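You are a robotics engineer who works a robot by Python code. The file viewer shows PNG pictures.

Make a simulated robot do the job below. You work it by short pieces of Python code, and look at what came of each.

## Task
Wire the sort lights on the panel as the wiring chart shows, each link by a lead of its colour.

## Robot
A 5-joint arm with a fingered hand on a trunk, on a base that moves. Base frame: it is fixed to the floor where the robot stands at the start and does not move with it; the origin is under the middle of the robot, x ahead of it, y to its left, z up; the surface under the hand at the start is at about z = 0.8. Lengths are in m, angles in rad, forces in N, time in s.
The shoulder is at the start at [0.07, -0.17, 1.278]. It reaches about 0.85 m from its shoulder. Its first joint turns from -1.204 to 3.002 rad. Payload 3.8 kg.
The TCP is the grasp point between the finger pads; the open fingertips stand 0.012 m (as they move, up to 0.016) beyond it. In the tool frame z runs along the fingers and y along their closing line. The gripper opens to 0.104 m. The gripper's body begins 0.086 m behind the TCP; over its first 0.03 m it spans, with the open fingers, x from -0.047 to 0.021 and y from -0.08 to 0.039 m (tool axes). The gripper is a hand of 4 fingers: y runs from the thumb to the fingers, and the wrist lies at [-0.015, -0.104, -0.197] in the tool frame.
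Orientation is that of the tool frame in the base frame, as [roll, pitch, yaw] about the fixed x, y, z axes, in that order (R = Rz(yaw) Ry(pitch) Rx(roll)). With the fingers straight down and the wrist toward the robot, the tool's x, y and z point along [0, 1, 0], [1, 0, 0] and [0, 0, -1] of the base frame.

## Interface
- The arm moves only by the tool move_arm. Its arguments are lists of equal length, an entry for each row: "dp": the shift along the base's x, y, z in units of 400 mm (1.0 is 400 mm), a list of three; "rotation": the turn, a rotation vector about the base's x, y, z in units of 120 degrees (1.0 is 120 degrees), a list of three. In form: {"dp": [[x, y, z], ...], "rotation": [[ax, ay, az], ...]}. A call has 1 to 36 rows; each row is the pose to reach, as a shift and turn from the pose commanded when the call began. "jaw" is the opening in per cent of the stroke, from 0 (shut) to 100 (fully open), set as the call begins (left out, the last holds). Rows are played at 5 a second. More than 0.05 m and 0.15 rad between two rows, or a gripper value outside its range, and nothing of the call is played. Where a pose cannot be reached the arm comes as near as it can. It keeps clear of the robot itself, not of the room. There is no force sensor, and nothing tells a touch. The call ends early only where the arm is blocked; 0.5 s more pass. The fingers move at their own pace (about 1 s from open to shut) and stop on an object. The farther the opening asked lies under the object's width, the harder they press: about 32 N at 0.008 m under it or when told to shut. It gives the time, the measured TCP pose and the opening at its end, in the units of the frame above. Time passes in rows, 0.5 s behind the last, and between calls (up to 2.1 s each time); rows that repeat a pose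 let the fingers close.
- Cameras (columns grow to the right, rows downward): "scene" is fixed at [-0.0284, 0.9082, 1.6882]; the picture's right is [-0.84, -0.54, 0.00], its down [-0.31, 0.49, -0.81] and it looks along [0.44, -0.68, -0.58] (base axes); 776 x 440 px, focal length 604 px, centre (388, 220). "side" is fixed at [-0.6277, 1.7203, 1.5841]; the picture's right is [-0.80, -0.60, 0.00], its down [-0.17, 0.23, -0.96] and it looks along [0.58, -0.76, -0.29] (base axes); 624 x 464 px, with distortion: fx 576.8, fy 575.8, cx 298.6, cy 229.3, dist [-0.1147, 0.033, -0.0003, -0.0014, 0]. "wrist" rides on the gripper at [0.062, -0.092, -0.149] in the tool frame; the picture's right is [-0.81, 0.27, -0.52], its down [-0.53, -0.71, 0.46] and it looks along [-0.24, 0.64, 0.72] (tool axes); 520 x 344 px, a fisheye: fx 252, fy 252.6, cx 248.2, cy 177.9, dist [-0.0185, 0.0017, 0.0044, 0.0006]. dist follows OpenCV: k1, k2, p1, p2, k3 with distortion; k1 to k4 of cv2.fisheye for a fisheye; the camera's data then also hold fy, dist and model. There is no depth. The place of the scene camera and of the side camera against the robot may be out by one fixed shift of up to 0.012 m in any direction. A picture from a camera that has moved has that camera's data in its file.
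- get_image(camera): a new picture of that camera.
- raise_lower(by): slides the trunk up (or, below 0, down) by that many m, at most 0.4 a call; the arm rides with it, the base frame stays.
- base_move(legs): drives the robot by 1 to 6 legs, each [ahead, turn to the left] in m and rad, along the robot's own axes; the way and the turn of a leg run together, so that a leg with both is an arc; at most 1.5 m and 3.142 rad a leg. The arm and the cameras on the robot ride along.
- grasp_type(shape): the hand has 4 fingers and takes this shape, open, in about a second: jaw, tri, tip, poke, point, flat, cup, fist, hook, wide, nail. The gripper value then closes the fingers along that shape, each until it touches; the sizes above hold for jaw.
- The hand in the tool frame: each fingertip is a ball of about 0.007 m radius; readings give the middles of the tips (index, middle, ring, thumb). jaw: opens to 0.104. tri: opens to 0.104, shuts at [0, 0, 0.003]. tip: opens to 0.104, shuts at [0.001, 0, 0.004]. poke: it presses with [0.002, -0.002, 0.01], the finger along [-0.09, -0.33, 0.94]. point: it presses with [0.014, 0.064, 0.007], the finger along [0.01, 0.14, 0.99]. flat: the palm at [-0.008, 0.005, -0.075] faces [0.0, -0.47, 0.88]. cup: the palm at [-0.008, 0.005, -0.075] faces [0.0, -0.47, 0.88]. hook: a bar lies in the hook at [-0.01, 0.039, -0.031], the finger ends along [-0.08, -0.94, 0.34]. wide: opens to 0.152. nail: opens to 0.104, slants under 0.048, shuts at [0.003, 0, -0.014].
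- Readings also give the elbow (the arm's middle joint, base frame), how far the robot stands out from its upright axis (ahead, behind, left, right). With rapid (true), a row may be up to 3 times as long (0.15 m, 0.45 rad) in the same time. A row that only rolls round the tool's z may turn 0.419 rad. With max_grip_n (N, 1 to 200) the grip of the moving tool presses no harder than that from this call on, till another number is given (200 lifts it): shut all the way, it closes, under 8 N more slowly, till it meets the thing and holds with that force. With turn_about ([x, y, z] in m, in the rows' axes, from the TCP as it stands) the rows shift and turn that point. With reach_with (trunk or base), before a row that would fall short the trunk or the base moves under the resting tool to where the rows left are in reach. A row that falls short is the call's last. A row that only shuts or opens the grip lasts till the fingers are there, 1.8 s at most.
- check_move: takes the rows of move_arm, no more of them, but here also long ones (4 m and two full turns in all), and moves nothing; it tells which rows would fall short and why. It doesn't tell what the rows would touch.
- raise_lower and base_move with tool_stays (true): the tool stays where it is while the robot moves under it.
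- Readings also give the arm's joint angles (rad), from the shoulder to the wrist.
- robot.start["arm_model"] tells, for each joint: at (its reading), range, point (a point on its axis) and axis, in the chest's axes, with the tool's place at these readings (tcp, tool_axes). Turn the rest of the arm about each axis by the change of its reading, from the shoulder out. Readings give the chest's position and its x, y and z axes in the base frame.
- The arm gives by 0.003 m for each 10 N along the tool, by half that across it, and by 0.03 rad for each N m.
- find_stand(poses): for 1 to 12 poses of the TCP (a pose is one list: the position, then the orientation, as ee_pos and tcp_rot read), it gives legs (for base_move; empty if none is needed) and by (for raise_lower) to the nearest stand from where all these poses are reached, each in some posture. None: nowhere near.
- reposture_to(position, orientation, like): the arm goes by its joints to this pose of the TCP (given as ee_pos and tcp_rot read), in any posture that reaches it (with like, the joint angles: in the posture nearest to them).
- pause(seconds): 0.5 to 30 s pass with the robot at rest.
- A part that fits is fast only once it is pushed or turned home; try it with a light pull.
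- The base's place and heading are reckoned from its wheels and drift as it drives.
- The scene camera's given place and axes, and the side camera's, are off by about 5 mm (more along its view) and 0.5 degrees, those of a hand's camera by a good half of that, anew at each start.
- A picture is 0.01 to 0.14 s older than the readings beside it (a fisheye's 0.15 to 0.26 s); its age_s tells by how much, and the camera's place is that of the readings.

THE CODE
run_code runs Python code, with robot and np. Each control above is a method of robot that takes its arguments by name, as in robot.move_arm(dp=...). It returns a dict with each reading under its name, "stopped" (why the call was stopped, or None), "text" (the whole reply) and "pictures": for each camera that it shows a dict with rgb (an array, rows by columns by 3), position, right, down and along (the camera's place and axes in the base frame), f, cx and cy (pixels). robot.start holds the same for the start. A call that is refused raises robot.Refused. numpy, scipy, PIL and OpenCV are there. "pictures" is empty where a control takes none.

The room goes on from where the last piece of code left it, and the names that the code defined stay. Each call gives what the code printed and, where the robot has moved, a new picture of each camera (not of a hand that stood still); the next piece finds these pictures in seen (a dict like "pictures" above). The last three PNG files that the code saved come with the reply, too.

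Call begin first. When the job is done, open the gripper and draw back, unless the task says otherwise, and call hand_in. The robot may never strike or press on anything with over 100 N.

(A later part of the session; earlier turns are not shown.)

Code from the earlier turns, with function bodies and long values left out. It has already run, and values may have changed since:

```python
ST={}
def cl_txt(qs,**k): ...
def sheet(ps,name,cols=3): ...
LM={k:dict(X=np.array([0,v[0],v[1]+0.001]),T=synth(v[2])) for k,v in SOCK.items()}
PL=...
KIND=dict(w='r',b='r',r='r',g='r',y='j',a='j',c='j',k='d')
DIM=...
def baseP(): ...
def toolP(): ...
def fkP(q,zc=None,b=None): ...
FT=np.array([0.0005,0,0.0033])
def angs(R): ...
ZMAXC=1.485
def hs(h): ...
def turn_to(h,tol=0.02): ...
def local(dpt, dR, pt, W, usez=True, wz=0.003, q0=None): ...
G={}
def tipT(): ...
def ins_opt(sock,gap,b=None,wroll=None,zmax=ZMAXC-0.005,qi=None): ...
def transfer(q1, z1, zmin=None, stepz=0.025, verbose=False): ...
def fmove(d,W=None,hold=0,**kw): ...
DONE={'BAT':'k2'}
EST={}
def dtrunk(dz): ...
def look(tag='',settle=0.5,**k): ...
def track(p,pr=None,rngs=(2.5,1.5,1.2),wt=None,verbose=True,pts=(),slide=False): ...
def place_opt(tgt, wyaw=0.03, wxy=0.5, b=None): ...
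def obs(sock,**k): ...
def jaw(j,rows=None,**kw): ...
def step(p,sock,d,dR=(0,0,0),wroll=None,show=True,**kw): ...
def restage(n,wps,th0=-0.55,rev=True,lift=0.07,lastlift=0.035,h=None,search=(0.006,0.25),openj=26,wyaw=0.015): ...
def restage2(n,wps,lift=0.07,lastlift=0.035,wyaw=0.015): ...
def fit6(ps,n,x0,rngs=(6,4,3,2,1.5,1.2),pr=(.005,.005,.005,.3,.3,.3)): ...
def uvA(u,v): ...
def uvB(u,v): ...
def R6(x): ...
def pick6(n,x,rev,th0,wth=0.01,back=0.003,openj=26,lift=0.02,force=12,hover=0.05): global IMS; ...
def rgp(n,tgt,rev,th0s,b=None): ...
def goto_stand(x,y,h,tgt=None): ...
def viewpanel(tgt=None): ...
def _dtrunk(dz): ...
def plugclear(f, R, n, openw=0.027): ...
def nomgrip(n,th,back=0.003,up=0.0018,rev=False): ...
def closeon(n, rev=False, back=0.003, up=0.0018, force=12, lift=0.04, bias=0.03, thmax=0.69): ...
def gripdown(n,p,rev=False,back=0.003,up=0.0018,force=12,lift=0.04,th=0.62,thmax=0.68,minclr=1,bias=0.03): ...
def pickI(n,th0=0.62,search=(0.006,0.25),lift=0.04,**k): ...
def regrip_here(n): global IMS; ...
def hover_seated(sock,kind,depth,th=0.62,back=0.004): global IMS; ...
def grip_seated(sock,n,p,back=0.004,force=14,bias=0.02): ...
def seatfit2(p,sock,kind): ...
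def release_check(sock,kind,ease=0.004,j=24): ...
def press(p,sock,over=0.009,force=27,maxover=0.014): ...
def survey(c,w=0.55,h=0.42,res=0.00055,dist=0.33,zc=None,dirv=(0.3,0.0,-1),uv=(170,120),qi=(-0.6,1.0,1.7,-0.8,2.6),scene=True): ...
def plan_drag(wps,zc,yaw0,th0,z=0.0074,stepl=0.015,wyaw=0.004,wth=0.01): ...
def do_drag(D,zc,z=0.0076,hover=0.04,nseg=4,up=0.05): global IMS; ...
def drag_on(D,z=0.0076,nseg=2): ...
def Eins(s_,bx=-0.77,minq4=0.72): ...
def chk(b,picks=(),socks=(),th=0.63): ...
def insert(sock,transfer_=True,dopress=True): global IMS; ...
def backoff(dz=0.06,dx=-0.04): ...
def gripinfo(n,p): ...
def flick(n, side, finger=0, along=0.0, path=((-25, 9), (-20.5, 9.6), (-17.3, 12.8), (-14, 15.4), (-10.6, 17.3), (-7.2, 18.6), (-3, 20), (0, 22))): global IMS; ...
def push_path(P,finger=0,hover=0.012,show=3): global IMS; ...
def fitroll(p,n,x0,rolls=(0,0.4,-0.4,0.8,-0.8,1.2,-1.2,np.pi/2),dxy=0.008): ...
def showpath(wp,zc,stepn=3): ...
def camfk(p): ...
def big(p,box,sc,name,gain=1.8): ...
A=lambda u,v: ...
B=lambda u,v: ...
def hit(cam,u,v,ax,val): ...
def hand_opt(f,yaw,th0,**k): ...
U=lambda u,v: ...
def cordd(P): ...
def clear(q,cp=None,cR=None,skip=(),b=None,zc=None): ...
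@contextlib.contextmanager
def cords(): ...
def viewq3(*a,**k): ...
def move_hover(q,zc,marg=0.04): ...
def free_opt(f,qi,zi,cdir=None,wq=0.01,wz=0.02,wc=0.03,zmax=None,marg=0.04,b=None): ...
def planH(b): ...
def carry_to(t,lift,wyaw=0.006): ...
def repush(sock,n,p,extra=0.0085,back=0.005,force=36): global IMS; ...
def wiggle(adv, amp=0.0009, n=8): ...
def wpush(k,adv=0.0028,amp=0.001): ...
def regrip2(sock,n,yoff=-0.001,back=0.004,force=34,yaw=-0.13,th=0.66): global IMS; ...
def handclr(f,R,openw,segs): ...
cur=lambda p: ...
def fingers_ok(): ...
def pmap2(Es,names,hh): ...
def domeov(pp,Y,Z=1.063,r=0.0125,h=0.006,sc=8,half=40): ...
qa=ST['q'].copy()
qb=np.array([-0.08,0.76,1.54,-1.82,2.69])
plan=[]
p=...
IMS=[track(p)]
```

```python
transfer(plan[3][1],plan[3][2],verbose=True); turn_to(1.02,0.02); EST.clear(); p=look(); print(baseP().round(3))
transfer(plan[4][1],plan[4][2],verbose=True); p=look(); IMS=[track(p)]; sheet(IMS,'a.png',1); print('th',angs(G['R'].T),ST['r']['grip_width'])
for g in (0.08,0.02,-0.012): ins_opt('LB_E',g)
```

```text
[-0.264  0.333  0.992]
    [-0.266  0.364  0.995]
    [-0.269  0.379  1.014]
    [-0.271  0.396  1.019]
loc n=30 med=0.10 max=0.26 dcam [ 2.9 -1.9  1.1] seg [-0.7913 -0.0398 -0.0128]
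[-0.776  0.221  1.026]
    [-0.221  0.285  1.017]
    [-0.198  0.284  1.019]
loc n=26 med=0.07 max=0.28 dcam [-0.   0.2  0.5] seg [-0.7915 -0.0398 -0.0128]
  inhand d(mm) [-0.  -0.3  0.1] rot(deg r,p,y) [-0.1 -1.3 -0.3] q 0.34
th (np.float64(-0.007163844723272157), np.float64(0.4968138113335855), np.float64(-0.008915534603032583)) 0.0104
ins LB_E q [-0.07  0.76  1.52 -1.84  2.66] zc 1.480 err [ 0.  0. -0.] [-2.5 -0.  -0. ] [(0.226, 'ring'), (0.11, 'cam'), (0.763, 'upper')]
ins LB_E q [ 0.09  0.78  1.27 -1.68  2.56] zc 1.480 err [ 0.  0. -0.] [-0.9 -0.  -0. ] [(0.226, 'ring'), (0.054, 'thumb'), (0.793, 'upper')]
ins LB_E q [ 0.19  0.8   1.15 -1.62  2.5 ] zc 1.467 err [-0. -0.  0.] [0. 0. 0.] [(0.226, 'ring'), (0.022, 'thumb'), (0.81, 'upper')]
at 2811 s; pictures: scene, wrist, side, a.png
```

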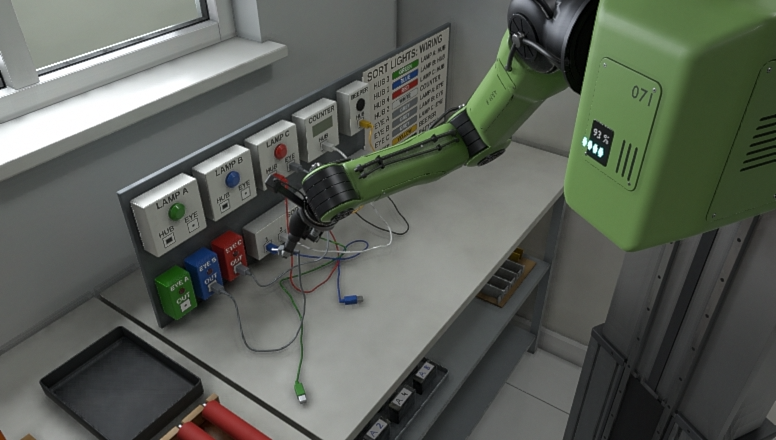

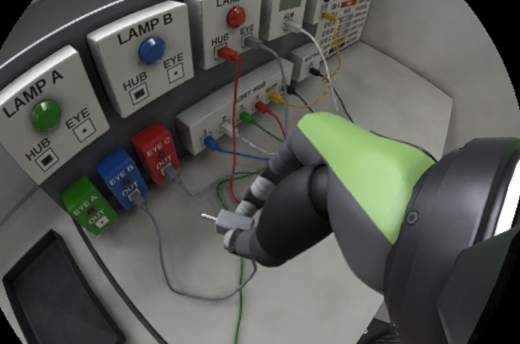

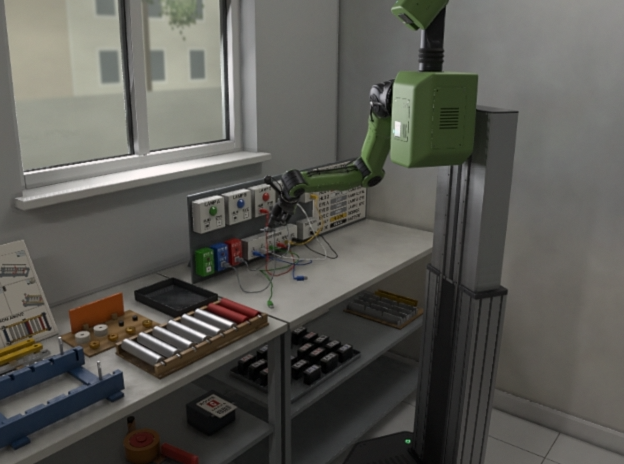

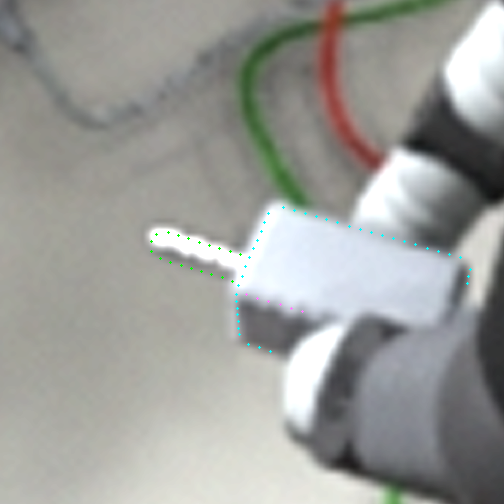

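```python
s='LB_E'; IMS=[]
q1,z1=ins_opt(s,0.08); transfer(q1,z1); p=obs(s)
q1,z1=ins_opt(s,0.028); transfer(q1,z1); p=obs(s); sheet(IMS,'a.png',2); print('th',angs(G['R'].T))
```

```text
ins LB_E q [-0.07  0.76  1.52 -1.84  2.66] zc 1.480 err [ 0.  0. -0.] [-2.5 -0.  -0. ] [(0.226, 'ring'), (0.11, 'cam'), (0.763, 'upper')]
  inhand d(mm) [-0.1 -0.1  0. ] rot(deg r,p,y) [-0.1 -1.2 -0.2] q 0.36
tip(x,y,z) [-80.36   1.7    0.62]  roll,pitch,yaw [-2.1  0.1  0.2] n 14
ins LB_E q [ 0.07  0.77  1.31 -1.7   2.58] zc 1.480 err [ 0.  0. -0.] [-1.1 -0.  -0. ] [(0.226, 'ring'), (0.062, 'thumb'), (0.789, 'upper')]
  inhand d(mm) [ 0.  -0.4  0.1] rot(deg r,p,y) [ 0.1 -3.6 -1. ] q 0.24
tip(x,y,z) [-28.87  -0.14   0.23]  roll,pitch,yaw [-0.8 -2.1 -0.5] n 7
th (np.float64(0.0039686318145372105), np.float64(0.4576814591992103), np.float64(-0.011947687330250345))
at 2818 s; pictures: scene, wrist, side, a.png
```

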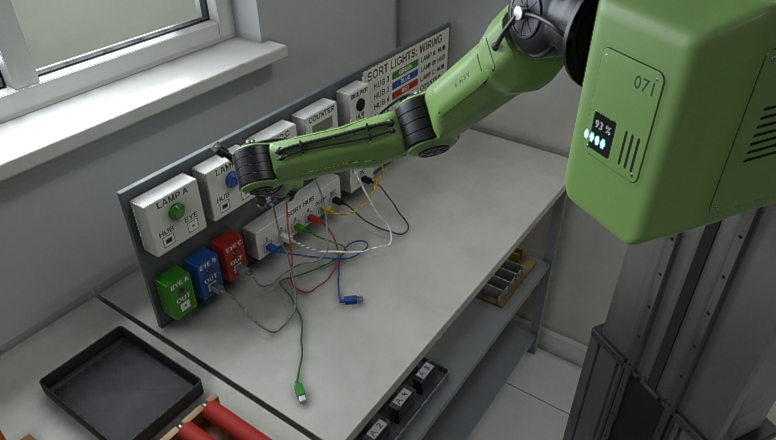

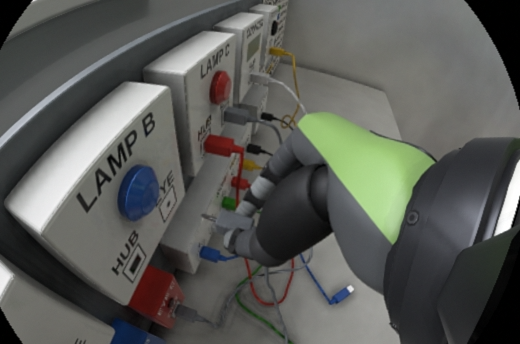

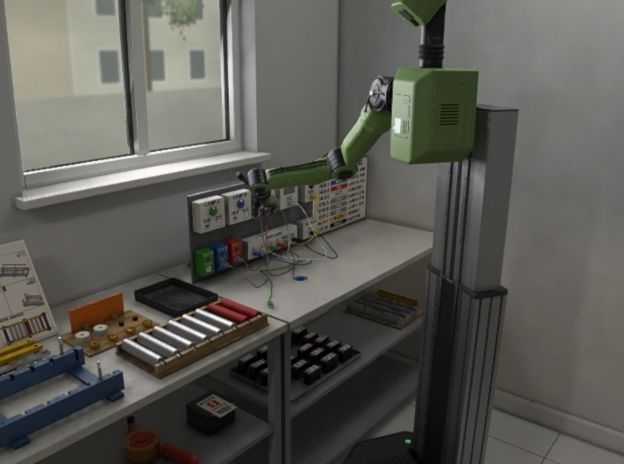

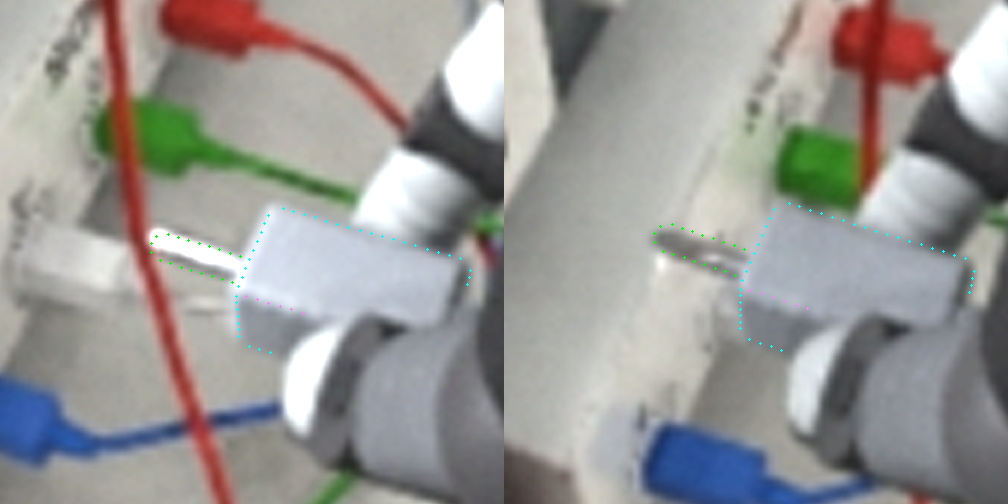

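```python
p=insert(s,transfer_=False,dopress=False)
```

```text
inhand d(mm) [-0.  -0.2  0. ] rot(deg r,p,y) [-0.  -3.1 -0.7] q 0.22
tip(x,y,z) [-28.93   0.22  -0.08]  roll,pitch,yaw [-0.9 -1.6 -0.3] n 7
  move [16.9 -0.2  0.1] dz 3.1 left deg [-0.7 -0.  -0. ]
  inhand d(mm) [0.2 0.1 0. ] rot(deg r,p,y) [-0.  -1.5 -0.8] q 0.48
tip(x,y,z) [-12.56   0.23  -1.46]  roll,pitch,yaw [-0.8  1.4 -0.4] n 6
  move [ 8.6 -0.2  1.5] dz 0.0 left deg [0. 0. 0.]
  inhand d(mm) [0.4 0.2 0. ] rot(deg r,p,y) [ 0.  -2.2 -0.8] q 0.50
tip(x,y,z) [-3.95 -0.13  0.41]  roll,pitch,yaw [-0.  -0.6  0. ] n 4
  move [ 2.4  0.1 -0.4] dz 0.0 left deg [-0.1 -0.  -0. ]
  inhand d(mm) [0.3 0.2 0. ] rot(deg r,p,y) [-0.  -2.2 -0.8] q 0.52
tip(x,y,z) [-1.39 -0.39  0.08]  roll,pitch,yaw [-0.1 -0.1  0.1] n 4
hand th 0.48 q [ 0.15  0.78  1.17 -1.62  2.51]
cmd 1.1 n 6 lag [-0.1  0.5 -0.2] | inhand [-0.1  0.1  0. ] [-0.   0.2 -0.7] q 0.48 | tip(x,y,z) [ 0.92 -0.17 -0.17]  roll,pitch,yaw [-0.   0.1 -0.7]
cmd 3.6 n 4 lag [-0.6 -0.5  0.2] | inhand [-0.5  0.2 -0. ] [0.  0.1 0.6] q 0.46 | tip(x,y,z) [2.41 0.1  0.07]  roll,pitch,yaw [0.1 0.1 0.7]
cmd 6.1 n 4 lag [-0.5  0.2  0.3] | inhand [-0.8  0.2  0. ] [0.1 0.4 0.1] q 0.48 | tip(x,y,z) [4.14 0.07 0.27]  roll,pitch,yaw [0.4 0.2 0.2]
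entered True
at 2826 s; pictures: scene, wrist, side, a.png
```

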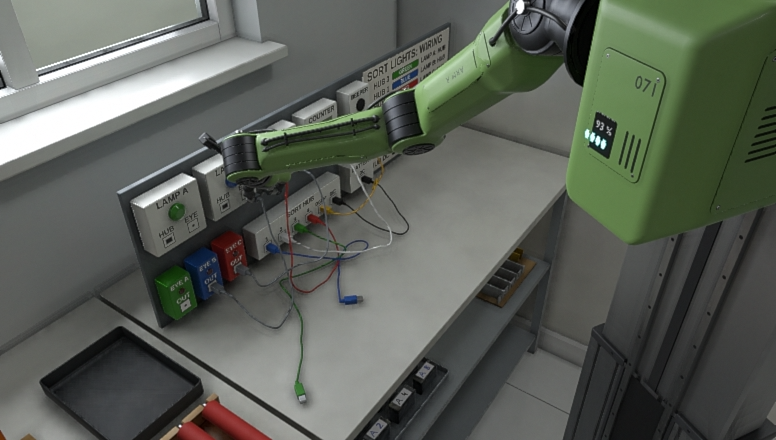

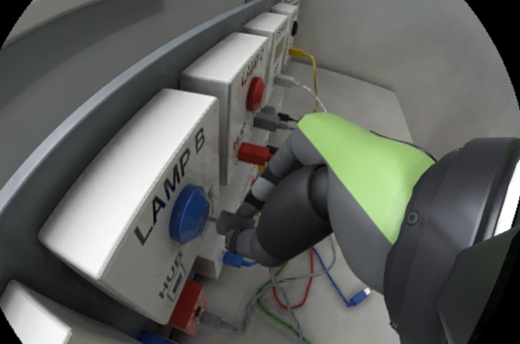

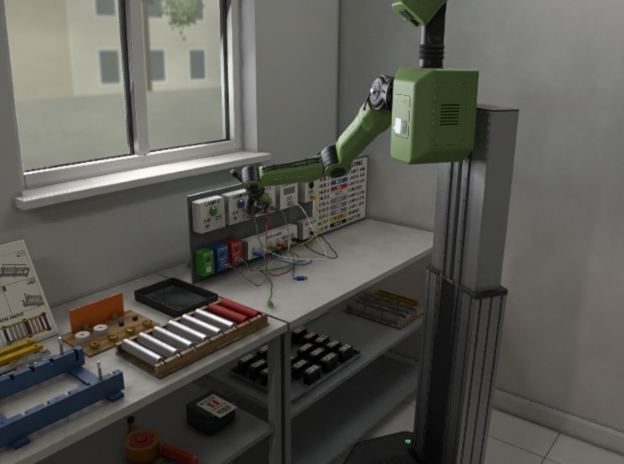

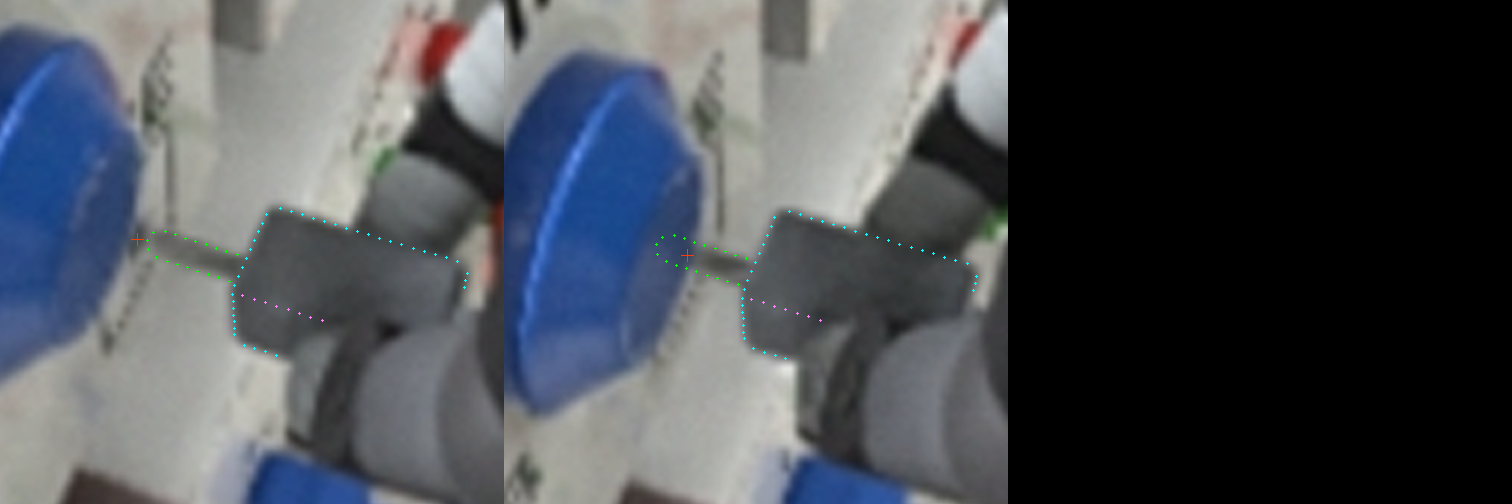

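```python
IMS=[]; print(DIM['j'] if 'j' in DIM else DIM)
jaw(0,rows=3,max_grip_n=29)
if fingers_ok():
    for i in range(3):
        p=step(p,s,[0.003,0,0])
        dx=G['x']-G['xref']
        if not fingers_ok() or abs(dx[4])>0.15 or abs(dx[5])>0.15: print('STOP'); break
sheet(IMS,'a.png',3)
```

```text
{'L': 0.026, 'W': 0.014, 'H': 0.013, 'tl': 0.014, 'tw': 0.0035}
    0.0076 [0.0009, 0.0096, 0.0041] [0.0005, -0.0133, 0.003]
cmd 9.1 n 4 lag [0.2 0.  0.2] | inhand [-0.8 -0.2  0. ] [0.1 1.  0.6] q 0.46 | tip(x,y,z) [ 7.25 -0.03  0.15]  roll,pitch,yaw [0.6 0.7 0.8]
    0.0076 [0.0009, 0.0096, 0.0041] [0.0005, -0.0133, 0.003]
cmd 12.1 n 2 lag [-1.5 -0.4 -0. ] | inhand [-1.4 -0.2  0. ] [0.2 0.6 1.6] q 0.45 | tip(x,y,z) [8.07 0.1  0.39]  roll,pitch,yaw [0.7 0.4 1.7]
    0.0076 [0.0009, 0.0096, 0.0041] [0.0004, -0.013, 0.0029]
cmd 15.1 n 2 lag [-1.6  0.   0.2] | inhand [-1.9 -0.2  0. ] [-0.   1.   2.2] q 0.47 | tip(x,y,z) [9.02 0.35 0.38]  roll,pitch,yaw [0.8 0.9 2.2]
    0.0076 [0.0009, 0.0096, 0.0041] [0.0004, -0.013, 0.0029]
at 2830 s; pictures: scene, wrist, side, a.png
```

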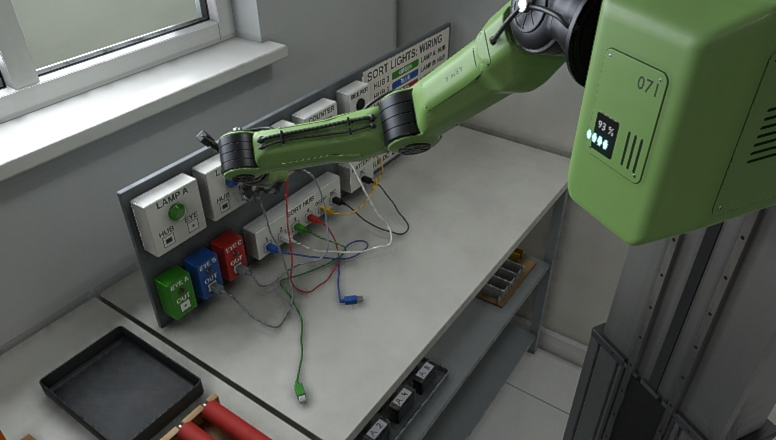

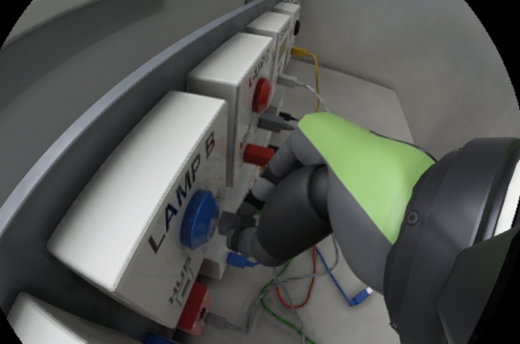

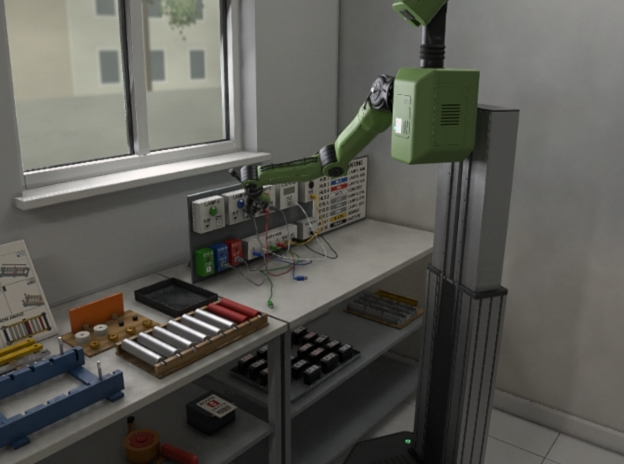

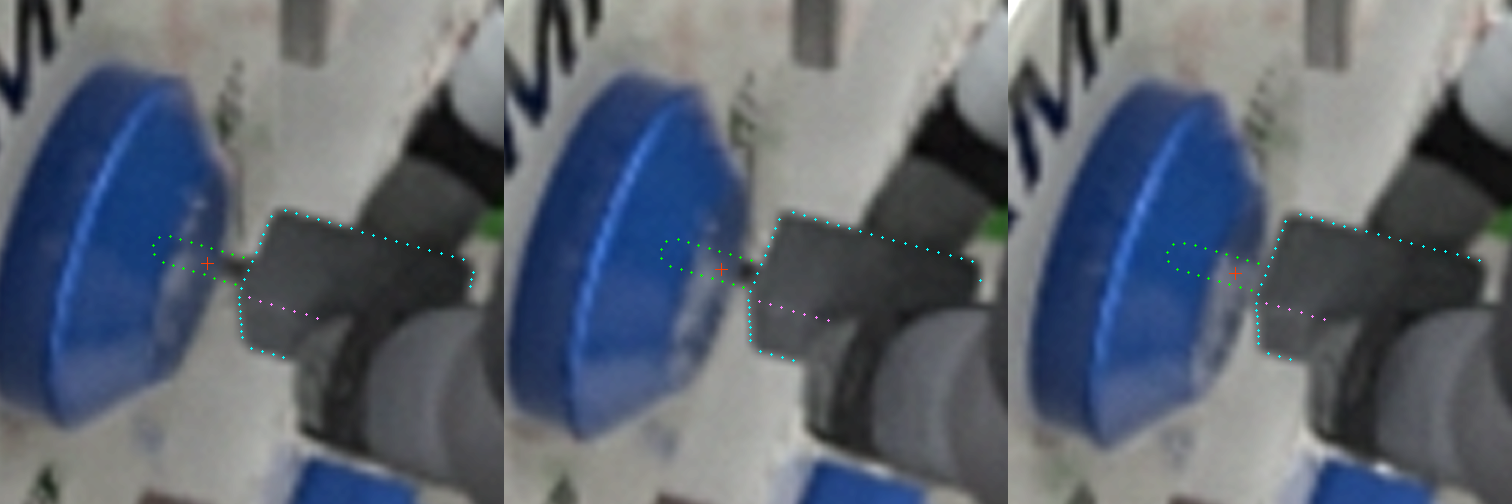

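```python
IMS=[]
for i in range(2):
    p=step(p,s,[0.003,0,0])
    dx=G['x']-G['xref']
    if not fingers_ok() or abs(dx[4])>0.15 or abs(dx[5])>0.15: print('STOP'); break
sheet(IMS,'a.png',3); print(angs(p['tR']))
```

```text
cmd 18.1 n 4 lag [ 0.3  0.5 -0.3] | inhand [-0.6 -0.   0. ] [ 0.1 -0.4  0.7] q 0.36 | tip(x,y,z) [13.68  0.21  0.81]  roll,pitch,yaw [ 1.  -0.4  0.7]
    0.0076 [0.0009, 0.0096, 0.0041] [0.0011, -0.0132, 0.003]
cmd 21.1 n 0 lag [ 0.  0. -0.] | inhand [-2.6 -0.3  0. ] [0.1 0.5 1.8] q 0.32 | tip(x,y,z) [14.62  0.52  0.38]  roll,pitch,yaw [1.2 0.5 1.7]
    0.0076 [0.0009, 0.0096, 0.0041] [0.0003, -0.0131, 0.003]
(np.float64(0.0013438037952528405), np.float64(0.48121967903216356), np.float64(0.010187165659987747))
at 2832 s; pictures: scene, wrist, side, a.png
```

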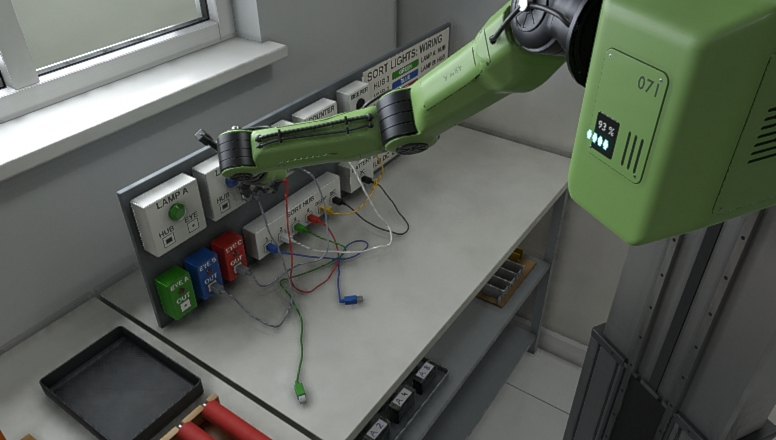

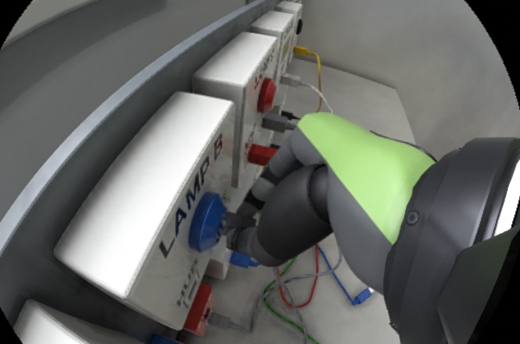

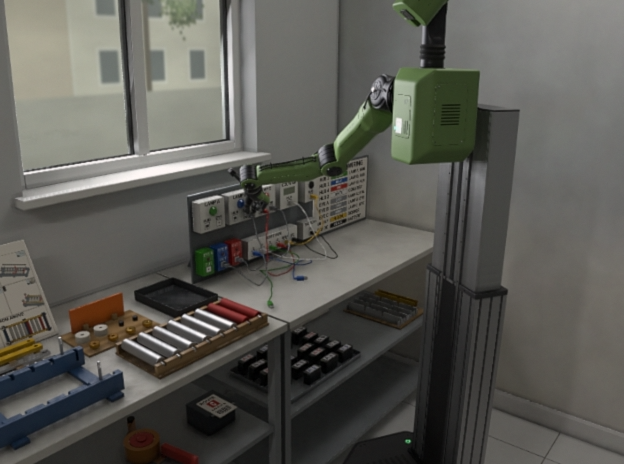

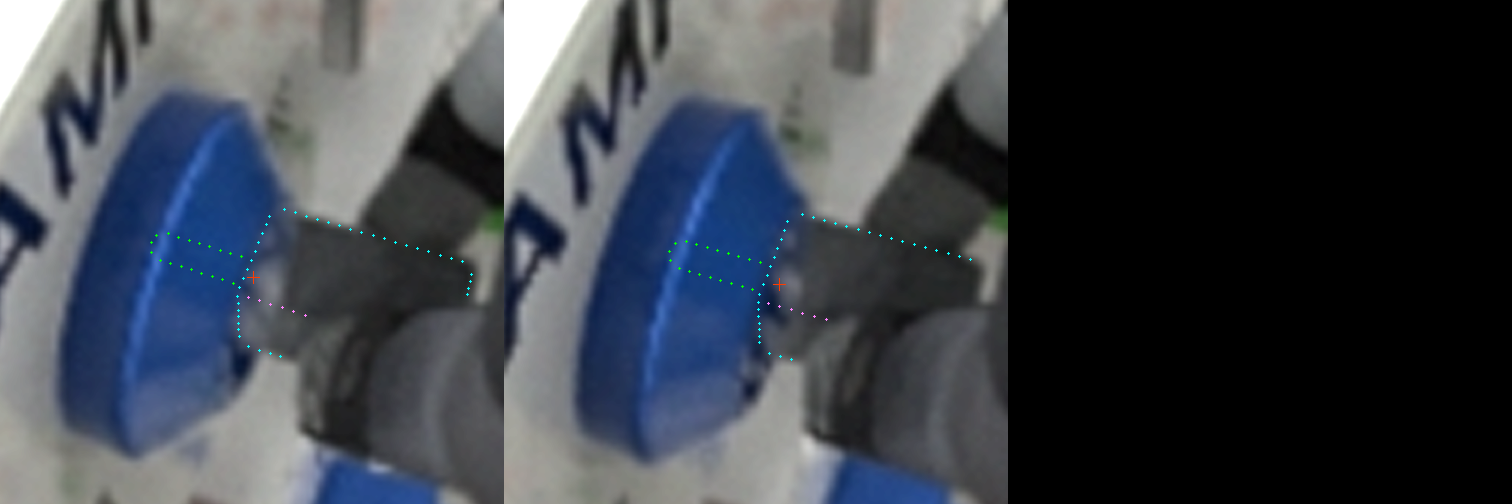

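```python
IMS=[]; p=step(p,s,[0.0015,0,0]); fingers_ok()
def release_up(sock,kind,ease=0.006,j=24):
    fmove([-ease,0,0]); jaw(j); fmove([-0.009,0,0.002]); fmove([-0.006,0,0.018]); fmove([-0.03,0,0]); p=look(skip=(sock,)); IMS.extend(seatfit2(p,sock,kind)); print('th %.2f'%angs(p['tR'])[1],'q',ST['q'].round(2)); return p
p=release_up(s,G['kind']); DONE[s]='c1'; PL.pop('c1',None); sheet(IMS,'a.png',3)
```

```text
cmd 22.6 n 0 lag [ 0.  0. -0.] | inhand [-3.  -0.3  0. ] [-0.1  0.1  1.5] q 0.36 | tip(x,y,z) [15.74  0.31  0.58]  roll,pitch,yaw [1.2 0.1 1.4]
    0.0069 [0.0009, 0.0096, 0.0041] [0.0006, -0.0133, 0.0026]
loc n=6 med=0.05 max=0.15 dcam [-0.9 -0.7  0.1] seg [-0.7928 -0.0398 -0.0135]
seat LB_E depth 13.5 of 14.0 (gap 0.5) yz [0. 0.] rpy [5.5 0.5 0.6] q 0.49
th 0.49 q [ 0.07  0.8   1.36 -1.77  2.55]
at 2839 s; pictures: scene, wrist, side, a.png
```

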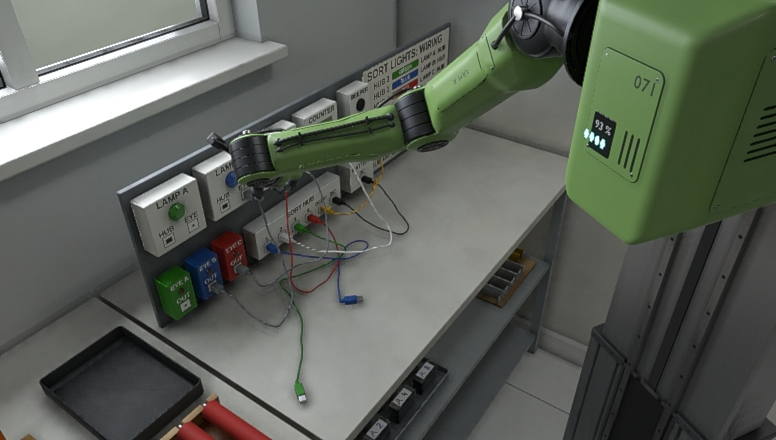

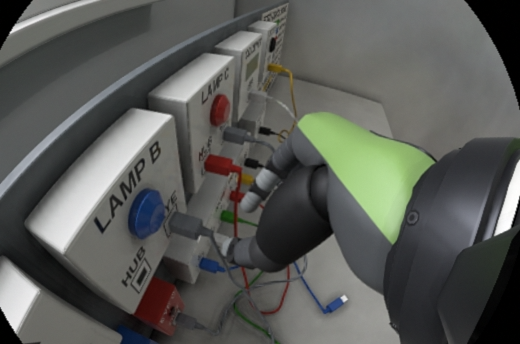

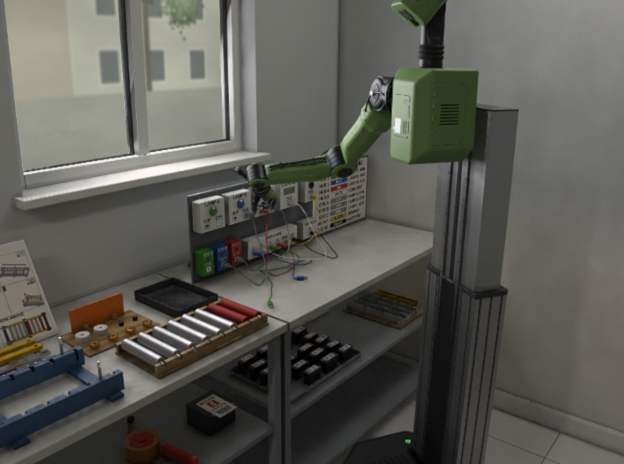

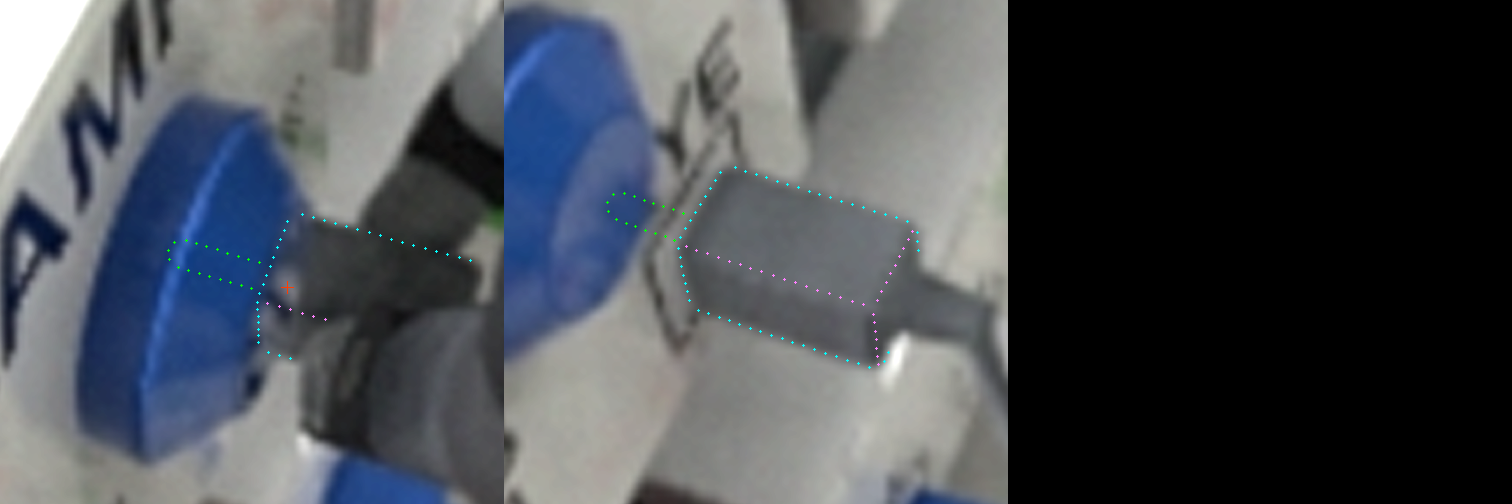

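```python
fmove([-0.03,0,0.005]); fmove([-0.03,0,0]); p=look(); seatfit2(p,'LC_H','r')
b=baseP()
for hh in (0.8,0.85,0.9,0.95): chk(np.array([b[0],b[1],hh]),[],['LC_H'])
print(KIND,DIM)
```

```text
loc n=12 med=0.05 max=0.22 dcam [ 0.8 -0.3 -0.3] seg [-0.793  -0.0399 -0.0137]
seat LC_H depth 10.7 of 12.0 (gap 1.3) yz [-0.1  0. ] rpy [0.2 1.2 1. ] q 0.40
stand [-0.78  0.22  0.8 ]
   LC_H q [ 0.2   0.89  1.67 -1.9   2.39] zc 1.320 err [-0. -0.  0.] dyaw 0.00 th 0.63 roll 0.00
   LC_H q [ 0.45  0.91  1.53 -1.96  2.15] zc 1.260 err [-0.1 -0.2  0. ] dyaw 0.00 th 0.55 roll 0.01
stand [-0.78  0.22  0.85]
   LC_H q [ 0.07  0.87  1.56 -1.74  2.52] zc 1.391 err [-0. -0.  0.] dyaw 0.00 th 0.63 roll 0.00
   LC_H q [ 0.25  0.86  1.37 -1.71  2.34] zc 1.379 err [-0. -0.  0.] dyaw 0.00 th 0.55 roll 0.00
stand [-0.78  0.22  0.9 ]
   LC_H q [-0.01  0.85  1.45 -1.62  2.61] zc 1.440 err [-0. -0.  0.] dyaw 0.00 th 0.63 roll 0.00
   LC_H q [ 0.17  0.83  1.23 -1.56  2.44] zc 1.439 err [-0. -0.  0.] dyaw 0.00 th 0.55 roll 0.00
stand [-0.78  0.22  0.95]
   LC_H q [-0.06  0.84  1.34 -1.52  2.69] zc 1.479 err [-0. -0.  0.] dyaw 0.00 th 0.63 roll 0.00
   LC_H q [ 0.13  0.82  1.1  -1.43  2.51] zc 1.483 err [ 0.  0. -0.] dyaw -0.00 th 0.55 roll -0.00
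{'w': 'r', 'b': 'r', 'r': 'r', 'g': 'r', 'y': 'j', 'a': 'j', 'c': 'j', 'k': 'd'} {'r': {'L': 0.026, 'W': 0.014, 'H': 0.013, 'tl': 0.012, 'tw': 0.0117, 'th': 0.008}, 'j': {'L': 0.026, 'W': 0.014, 'H': 0.013, 'tl': 0.014, 'tw': 0.0035}, 'd': {'L': 0.026, 'W': 0.014, 'H': 0.013, 'tl': 0.01, 'tw': 0.0055}}
at 2841 s; pictures: scene, wrist, side
```

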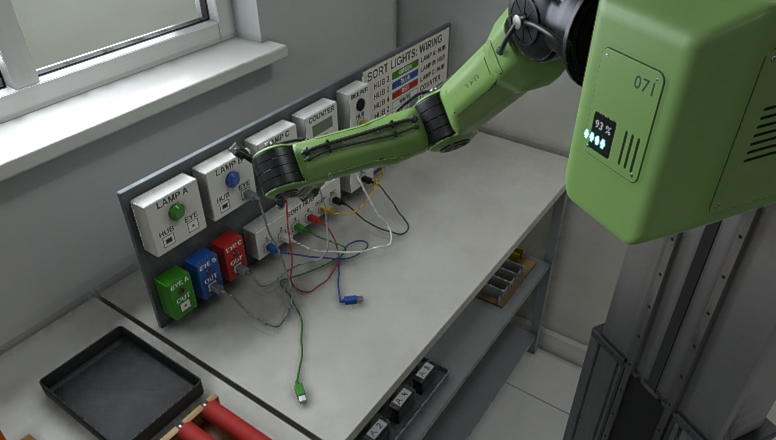

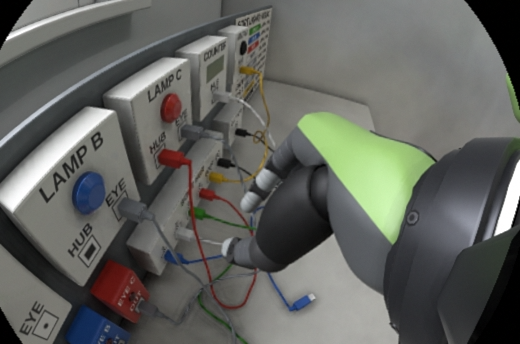

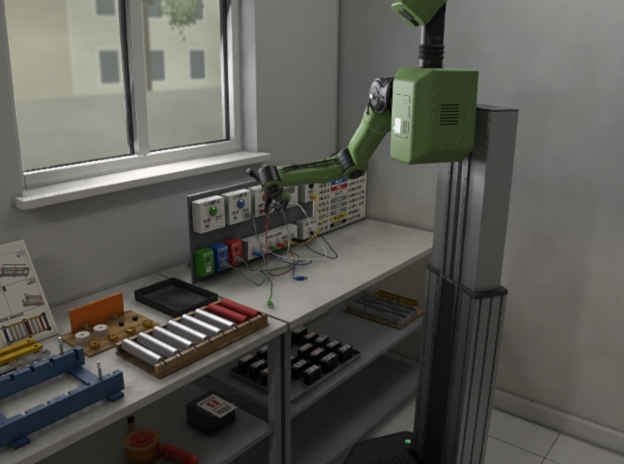

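```python
turn_to(0.89); EST.clear(); p=look(); print(baseP())
def hover_seated2(sock,kind,depth,th=0.62,back=0.004,up=0.025):
    global IMS
    IMS=[]; f=LM[sock]['X']+[depth-DIM[kind]['tl']-0.013-back,0,0.0005]
    h=hand_opt(f,0.0,th,wth=0.1,zmax=ZMAXC-up,mp=0.003); print(hs(h))
    dq,dz,er,ep=local(np.array([-0.035,0,0]),np.zeros(3),FT,np.eye(3)*0.03,False,q0=h['q'])
    if abs(ST['r']['grip_width']-0.025)>0.003: jaw(24)
    transfer(h['q']+dq,h['zc']+up); p=look(skip=(sock,)); IMS.extend(seatfit2(p,sock,kind)); print(angs(p['tR'])); return p
s='LC_H'; p=hover_seated2(s,'r',0.0108); sheet(IMS,'a.png',1)
```

```text
loc n=13 med=0.05 max=0.39 dcam [ 0.6 -0.6 -0.2] seg [-0.7925 -0.0401 -0.0143]
[-0.7768  0.2196  0.8894]
q [ 0.09  0.86  1.39 -1.63  2.52] zc 1.416 err [-0. -0.  0.] dyaw 0.00 th 0.62 roll 0.00
loc n=8 med=0.09 max=0.35 dcam [ 0.6 -0.3 -0.3] seg [-0.7924 -0.04   -0.0145]
seat LC_H depth 10.9 of 12.0 (gap 1.1) yz [-0.1  0. ] rpy [-0.9  0.8  1.6] q 0.46
(np.float64(-0.005538648606227268), np.float64(0.6361138182569075), np.float64(-0.020491053875411048))
at 2849 s; pictures: scene, wrist, side, a.png
```

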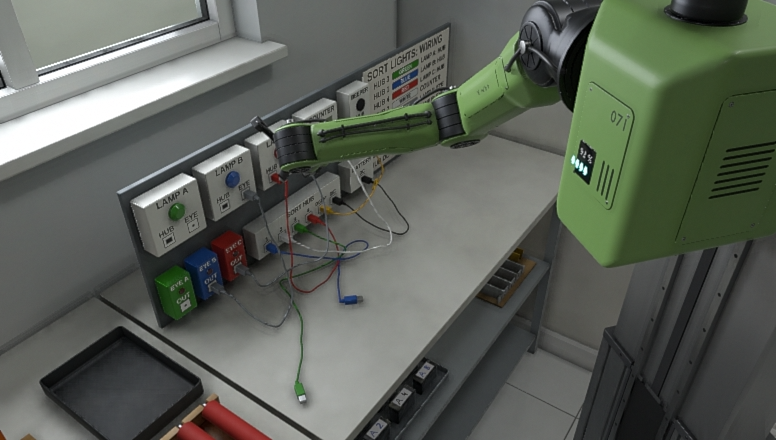

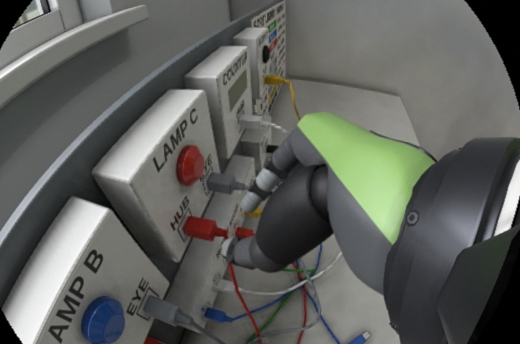

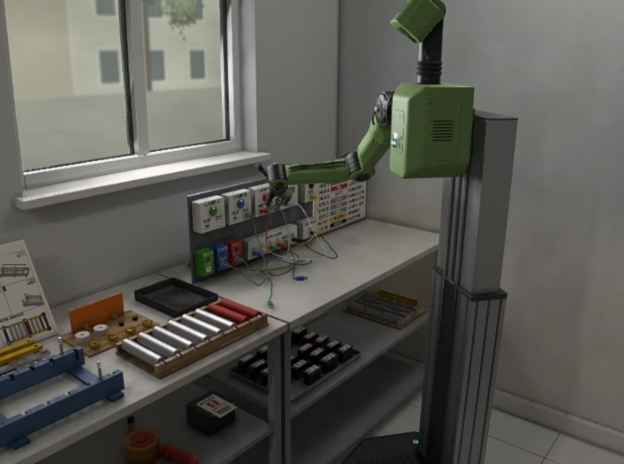

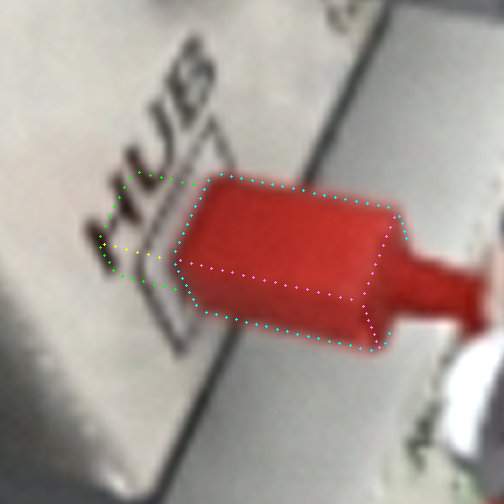

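```python
IMS=[]; ST['seat'][2]-=0.0005
p=grip_seated(s,'r1',p,back=0.004,force=14,bias=0.02); fingers_ok(); sheet(IMS,'a.png',1)
```

```text
align d [34.2 -2.5 -5.6] dR [21.  0. 26.] dz 0.0 left [2. 5. 1.]
err(along,left,up) [-2.  -0.7 19.9] dyaw -0.002 th 0.63 roll 0.000
err(along,left,up) [0.7 0.6 0.2] dyaw 0.004 th 0.63 roll 0.004
grip 0.0099 [0.0021, 0.0114, 0.0043] [0.001, -0.0117, 0.0028]
  inhand d(mm) [ 0.4 -0.5  0.1] rot(deg r,p,y) [0.  2.7 0.1] q 0.44
tip(x,y,z) [11.25 -0.3  -1.92]  roll,pitch,yaw [-0.9  3.4  1.7]
    0.0098 [0.0021, 0.0114, 0.0043] [0.001, -0.0117, 0.0028]
at 2856 s; pictures: scene, wrist, side, a.png
```

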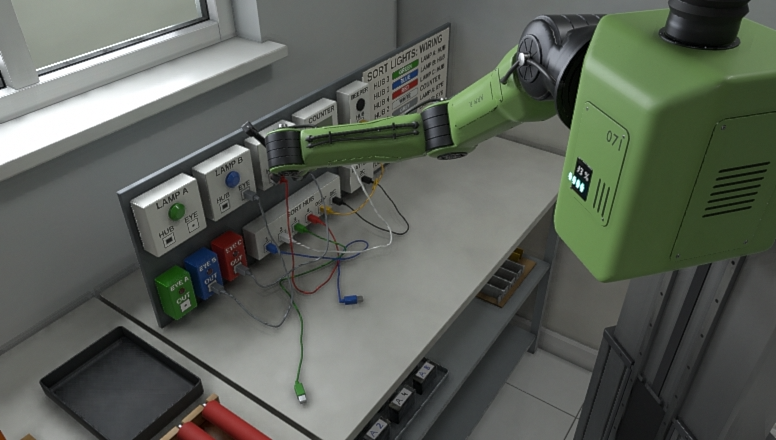

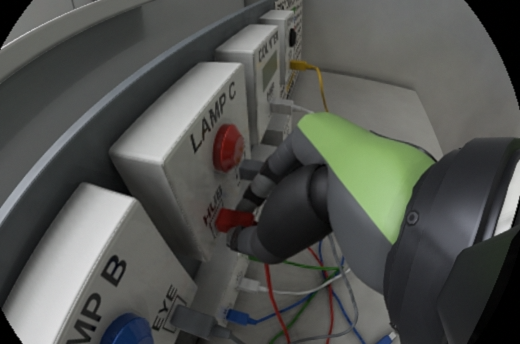

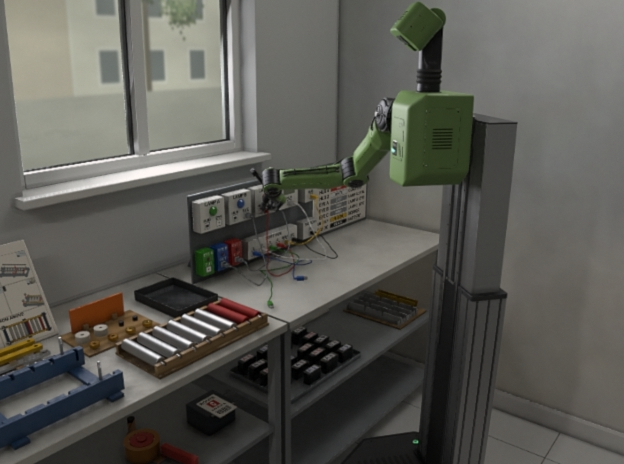

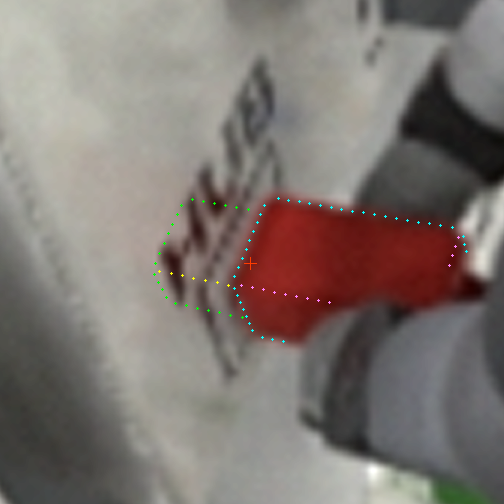

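```python
jaw(0,rows=3,max_grip_n=30)
if fingers_ok():
    for d in (0.003,0.003,0.002):
        p=step(p,s,[d,0,0])
        dx=G['x']-G['xref']
        if not fingers_ok() or abs(dx[4])>0.15 or abs(dx[5])>0.15: print('STOP'); break
    p=release_up(s,'r',0.0065)
sheet(IMS[-4:],'a.png',4)
```

```text
0.0084 [0.0011, 0.0115, 0.0048] [0.001, -0.012, 0.0019]
cmd 14.2 n 2 lag [-2.3  0.7  0.4] | inhand [-1.  -0.1  0. ] [ 0.1  0.5 -0.7] q 0.41 | tip(x,y,z) [10.88 -0.11 -1.72]  roll,pitch,yaw [-0.9  4.2  1. ]
    0.0081 [0.0011, 0.0115, 0.0048] [0.001, -0.012, 0.0019]
cmd 17.2 n 2 lag [-2.4 -0.2  0.1] | inhand [-1.7 -0.1 -0. ] [ 0.   0.6 -0.2] q 0.44 | tip(x,y,z) [10.86 -0.13 -1.68]  roll,pitch,yaw [-0.8  4.5  1.5]
    0.0081 [0.0011, 0.0115, 0.0048] [0.0, -0.0112, 0.0015]
cmd 19.2 n 5 lag [-1.1 -0.2 -0.1] | inhand [-2.3 -0.1 -0. ] [-0.2  0.2  0. ] q 0.45 | tip(x,y,z) [11.08 -0.27 -1.58]  roll,pitch,yaw [-1.   4.1  1.6]
    0.0084 [0.0011, 0.0115, 0.0048] [-0.0014, -0.0107, 0.0018]
loc n=10 med=0.09 max=0.25 dcam [-0.3 -0.6  0.4] seg [-0.7925 -0.0402 -0.0143]
seat LC_H depth 11.3 of 12.0 (gap 0.7) yz [-0. -0.] rpy [-0.2  1.3  1.9] q 0.42
th 0.64 q [-0.06  0.9   1.62 -1.77  2.61]
at 2865 s; pictures: scene, wrist, side
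```

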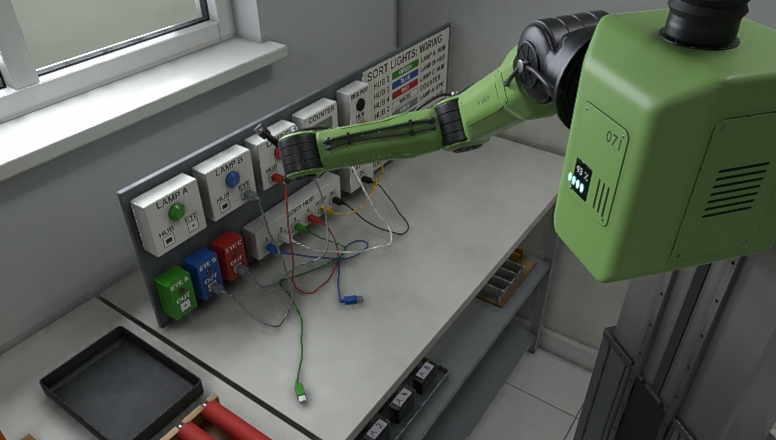

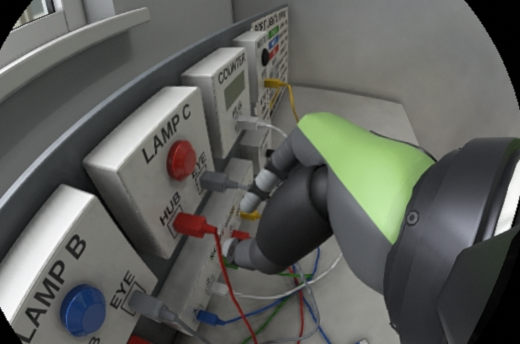

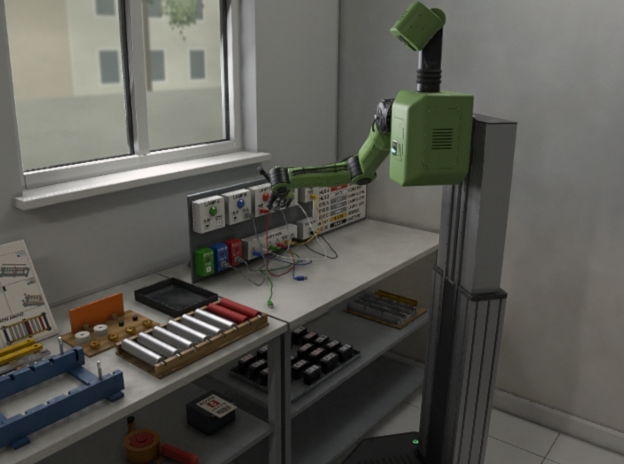

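```python
fmove([-0.03,0,0.005]); dtrunk(0.04); fmove([-0.04,0,0])
p=survey((-0.17,0.14),w=0.5,h=0.36,res=0.00042,dist=0.3)
```

```text
view q [-0.59  0.61  1.86 -1.37  2.08] tcp [-0.317  0.125  0.886] cam [-0.332  0.21   1.05 ] pix [154. 127.] [(0.07, 'tip'), (0.07, 'tip'), (0.625, 'upper')]
  path [(0.07, 'tip'), (0.056, 'tip')] ends (0.082, 'tip') (0.07, 'tip')
localize: too few 2
at 2872 s; pictures: scene, wrist, side, a.png, b.png
```

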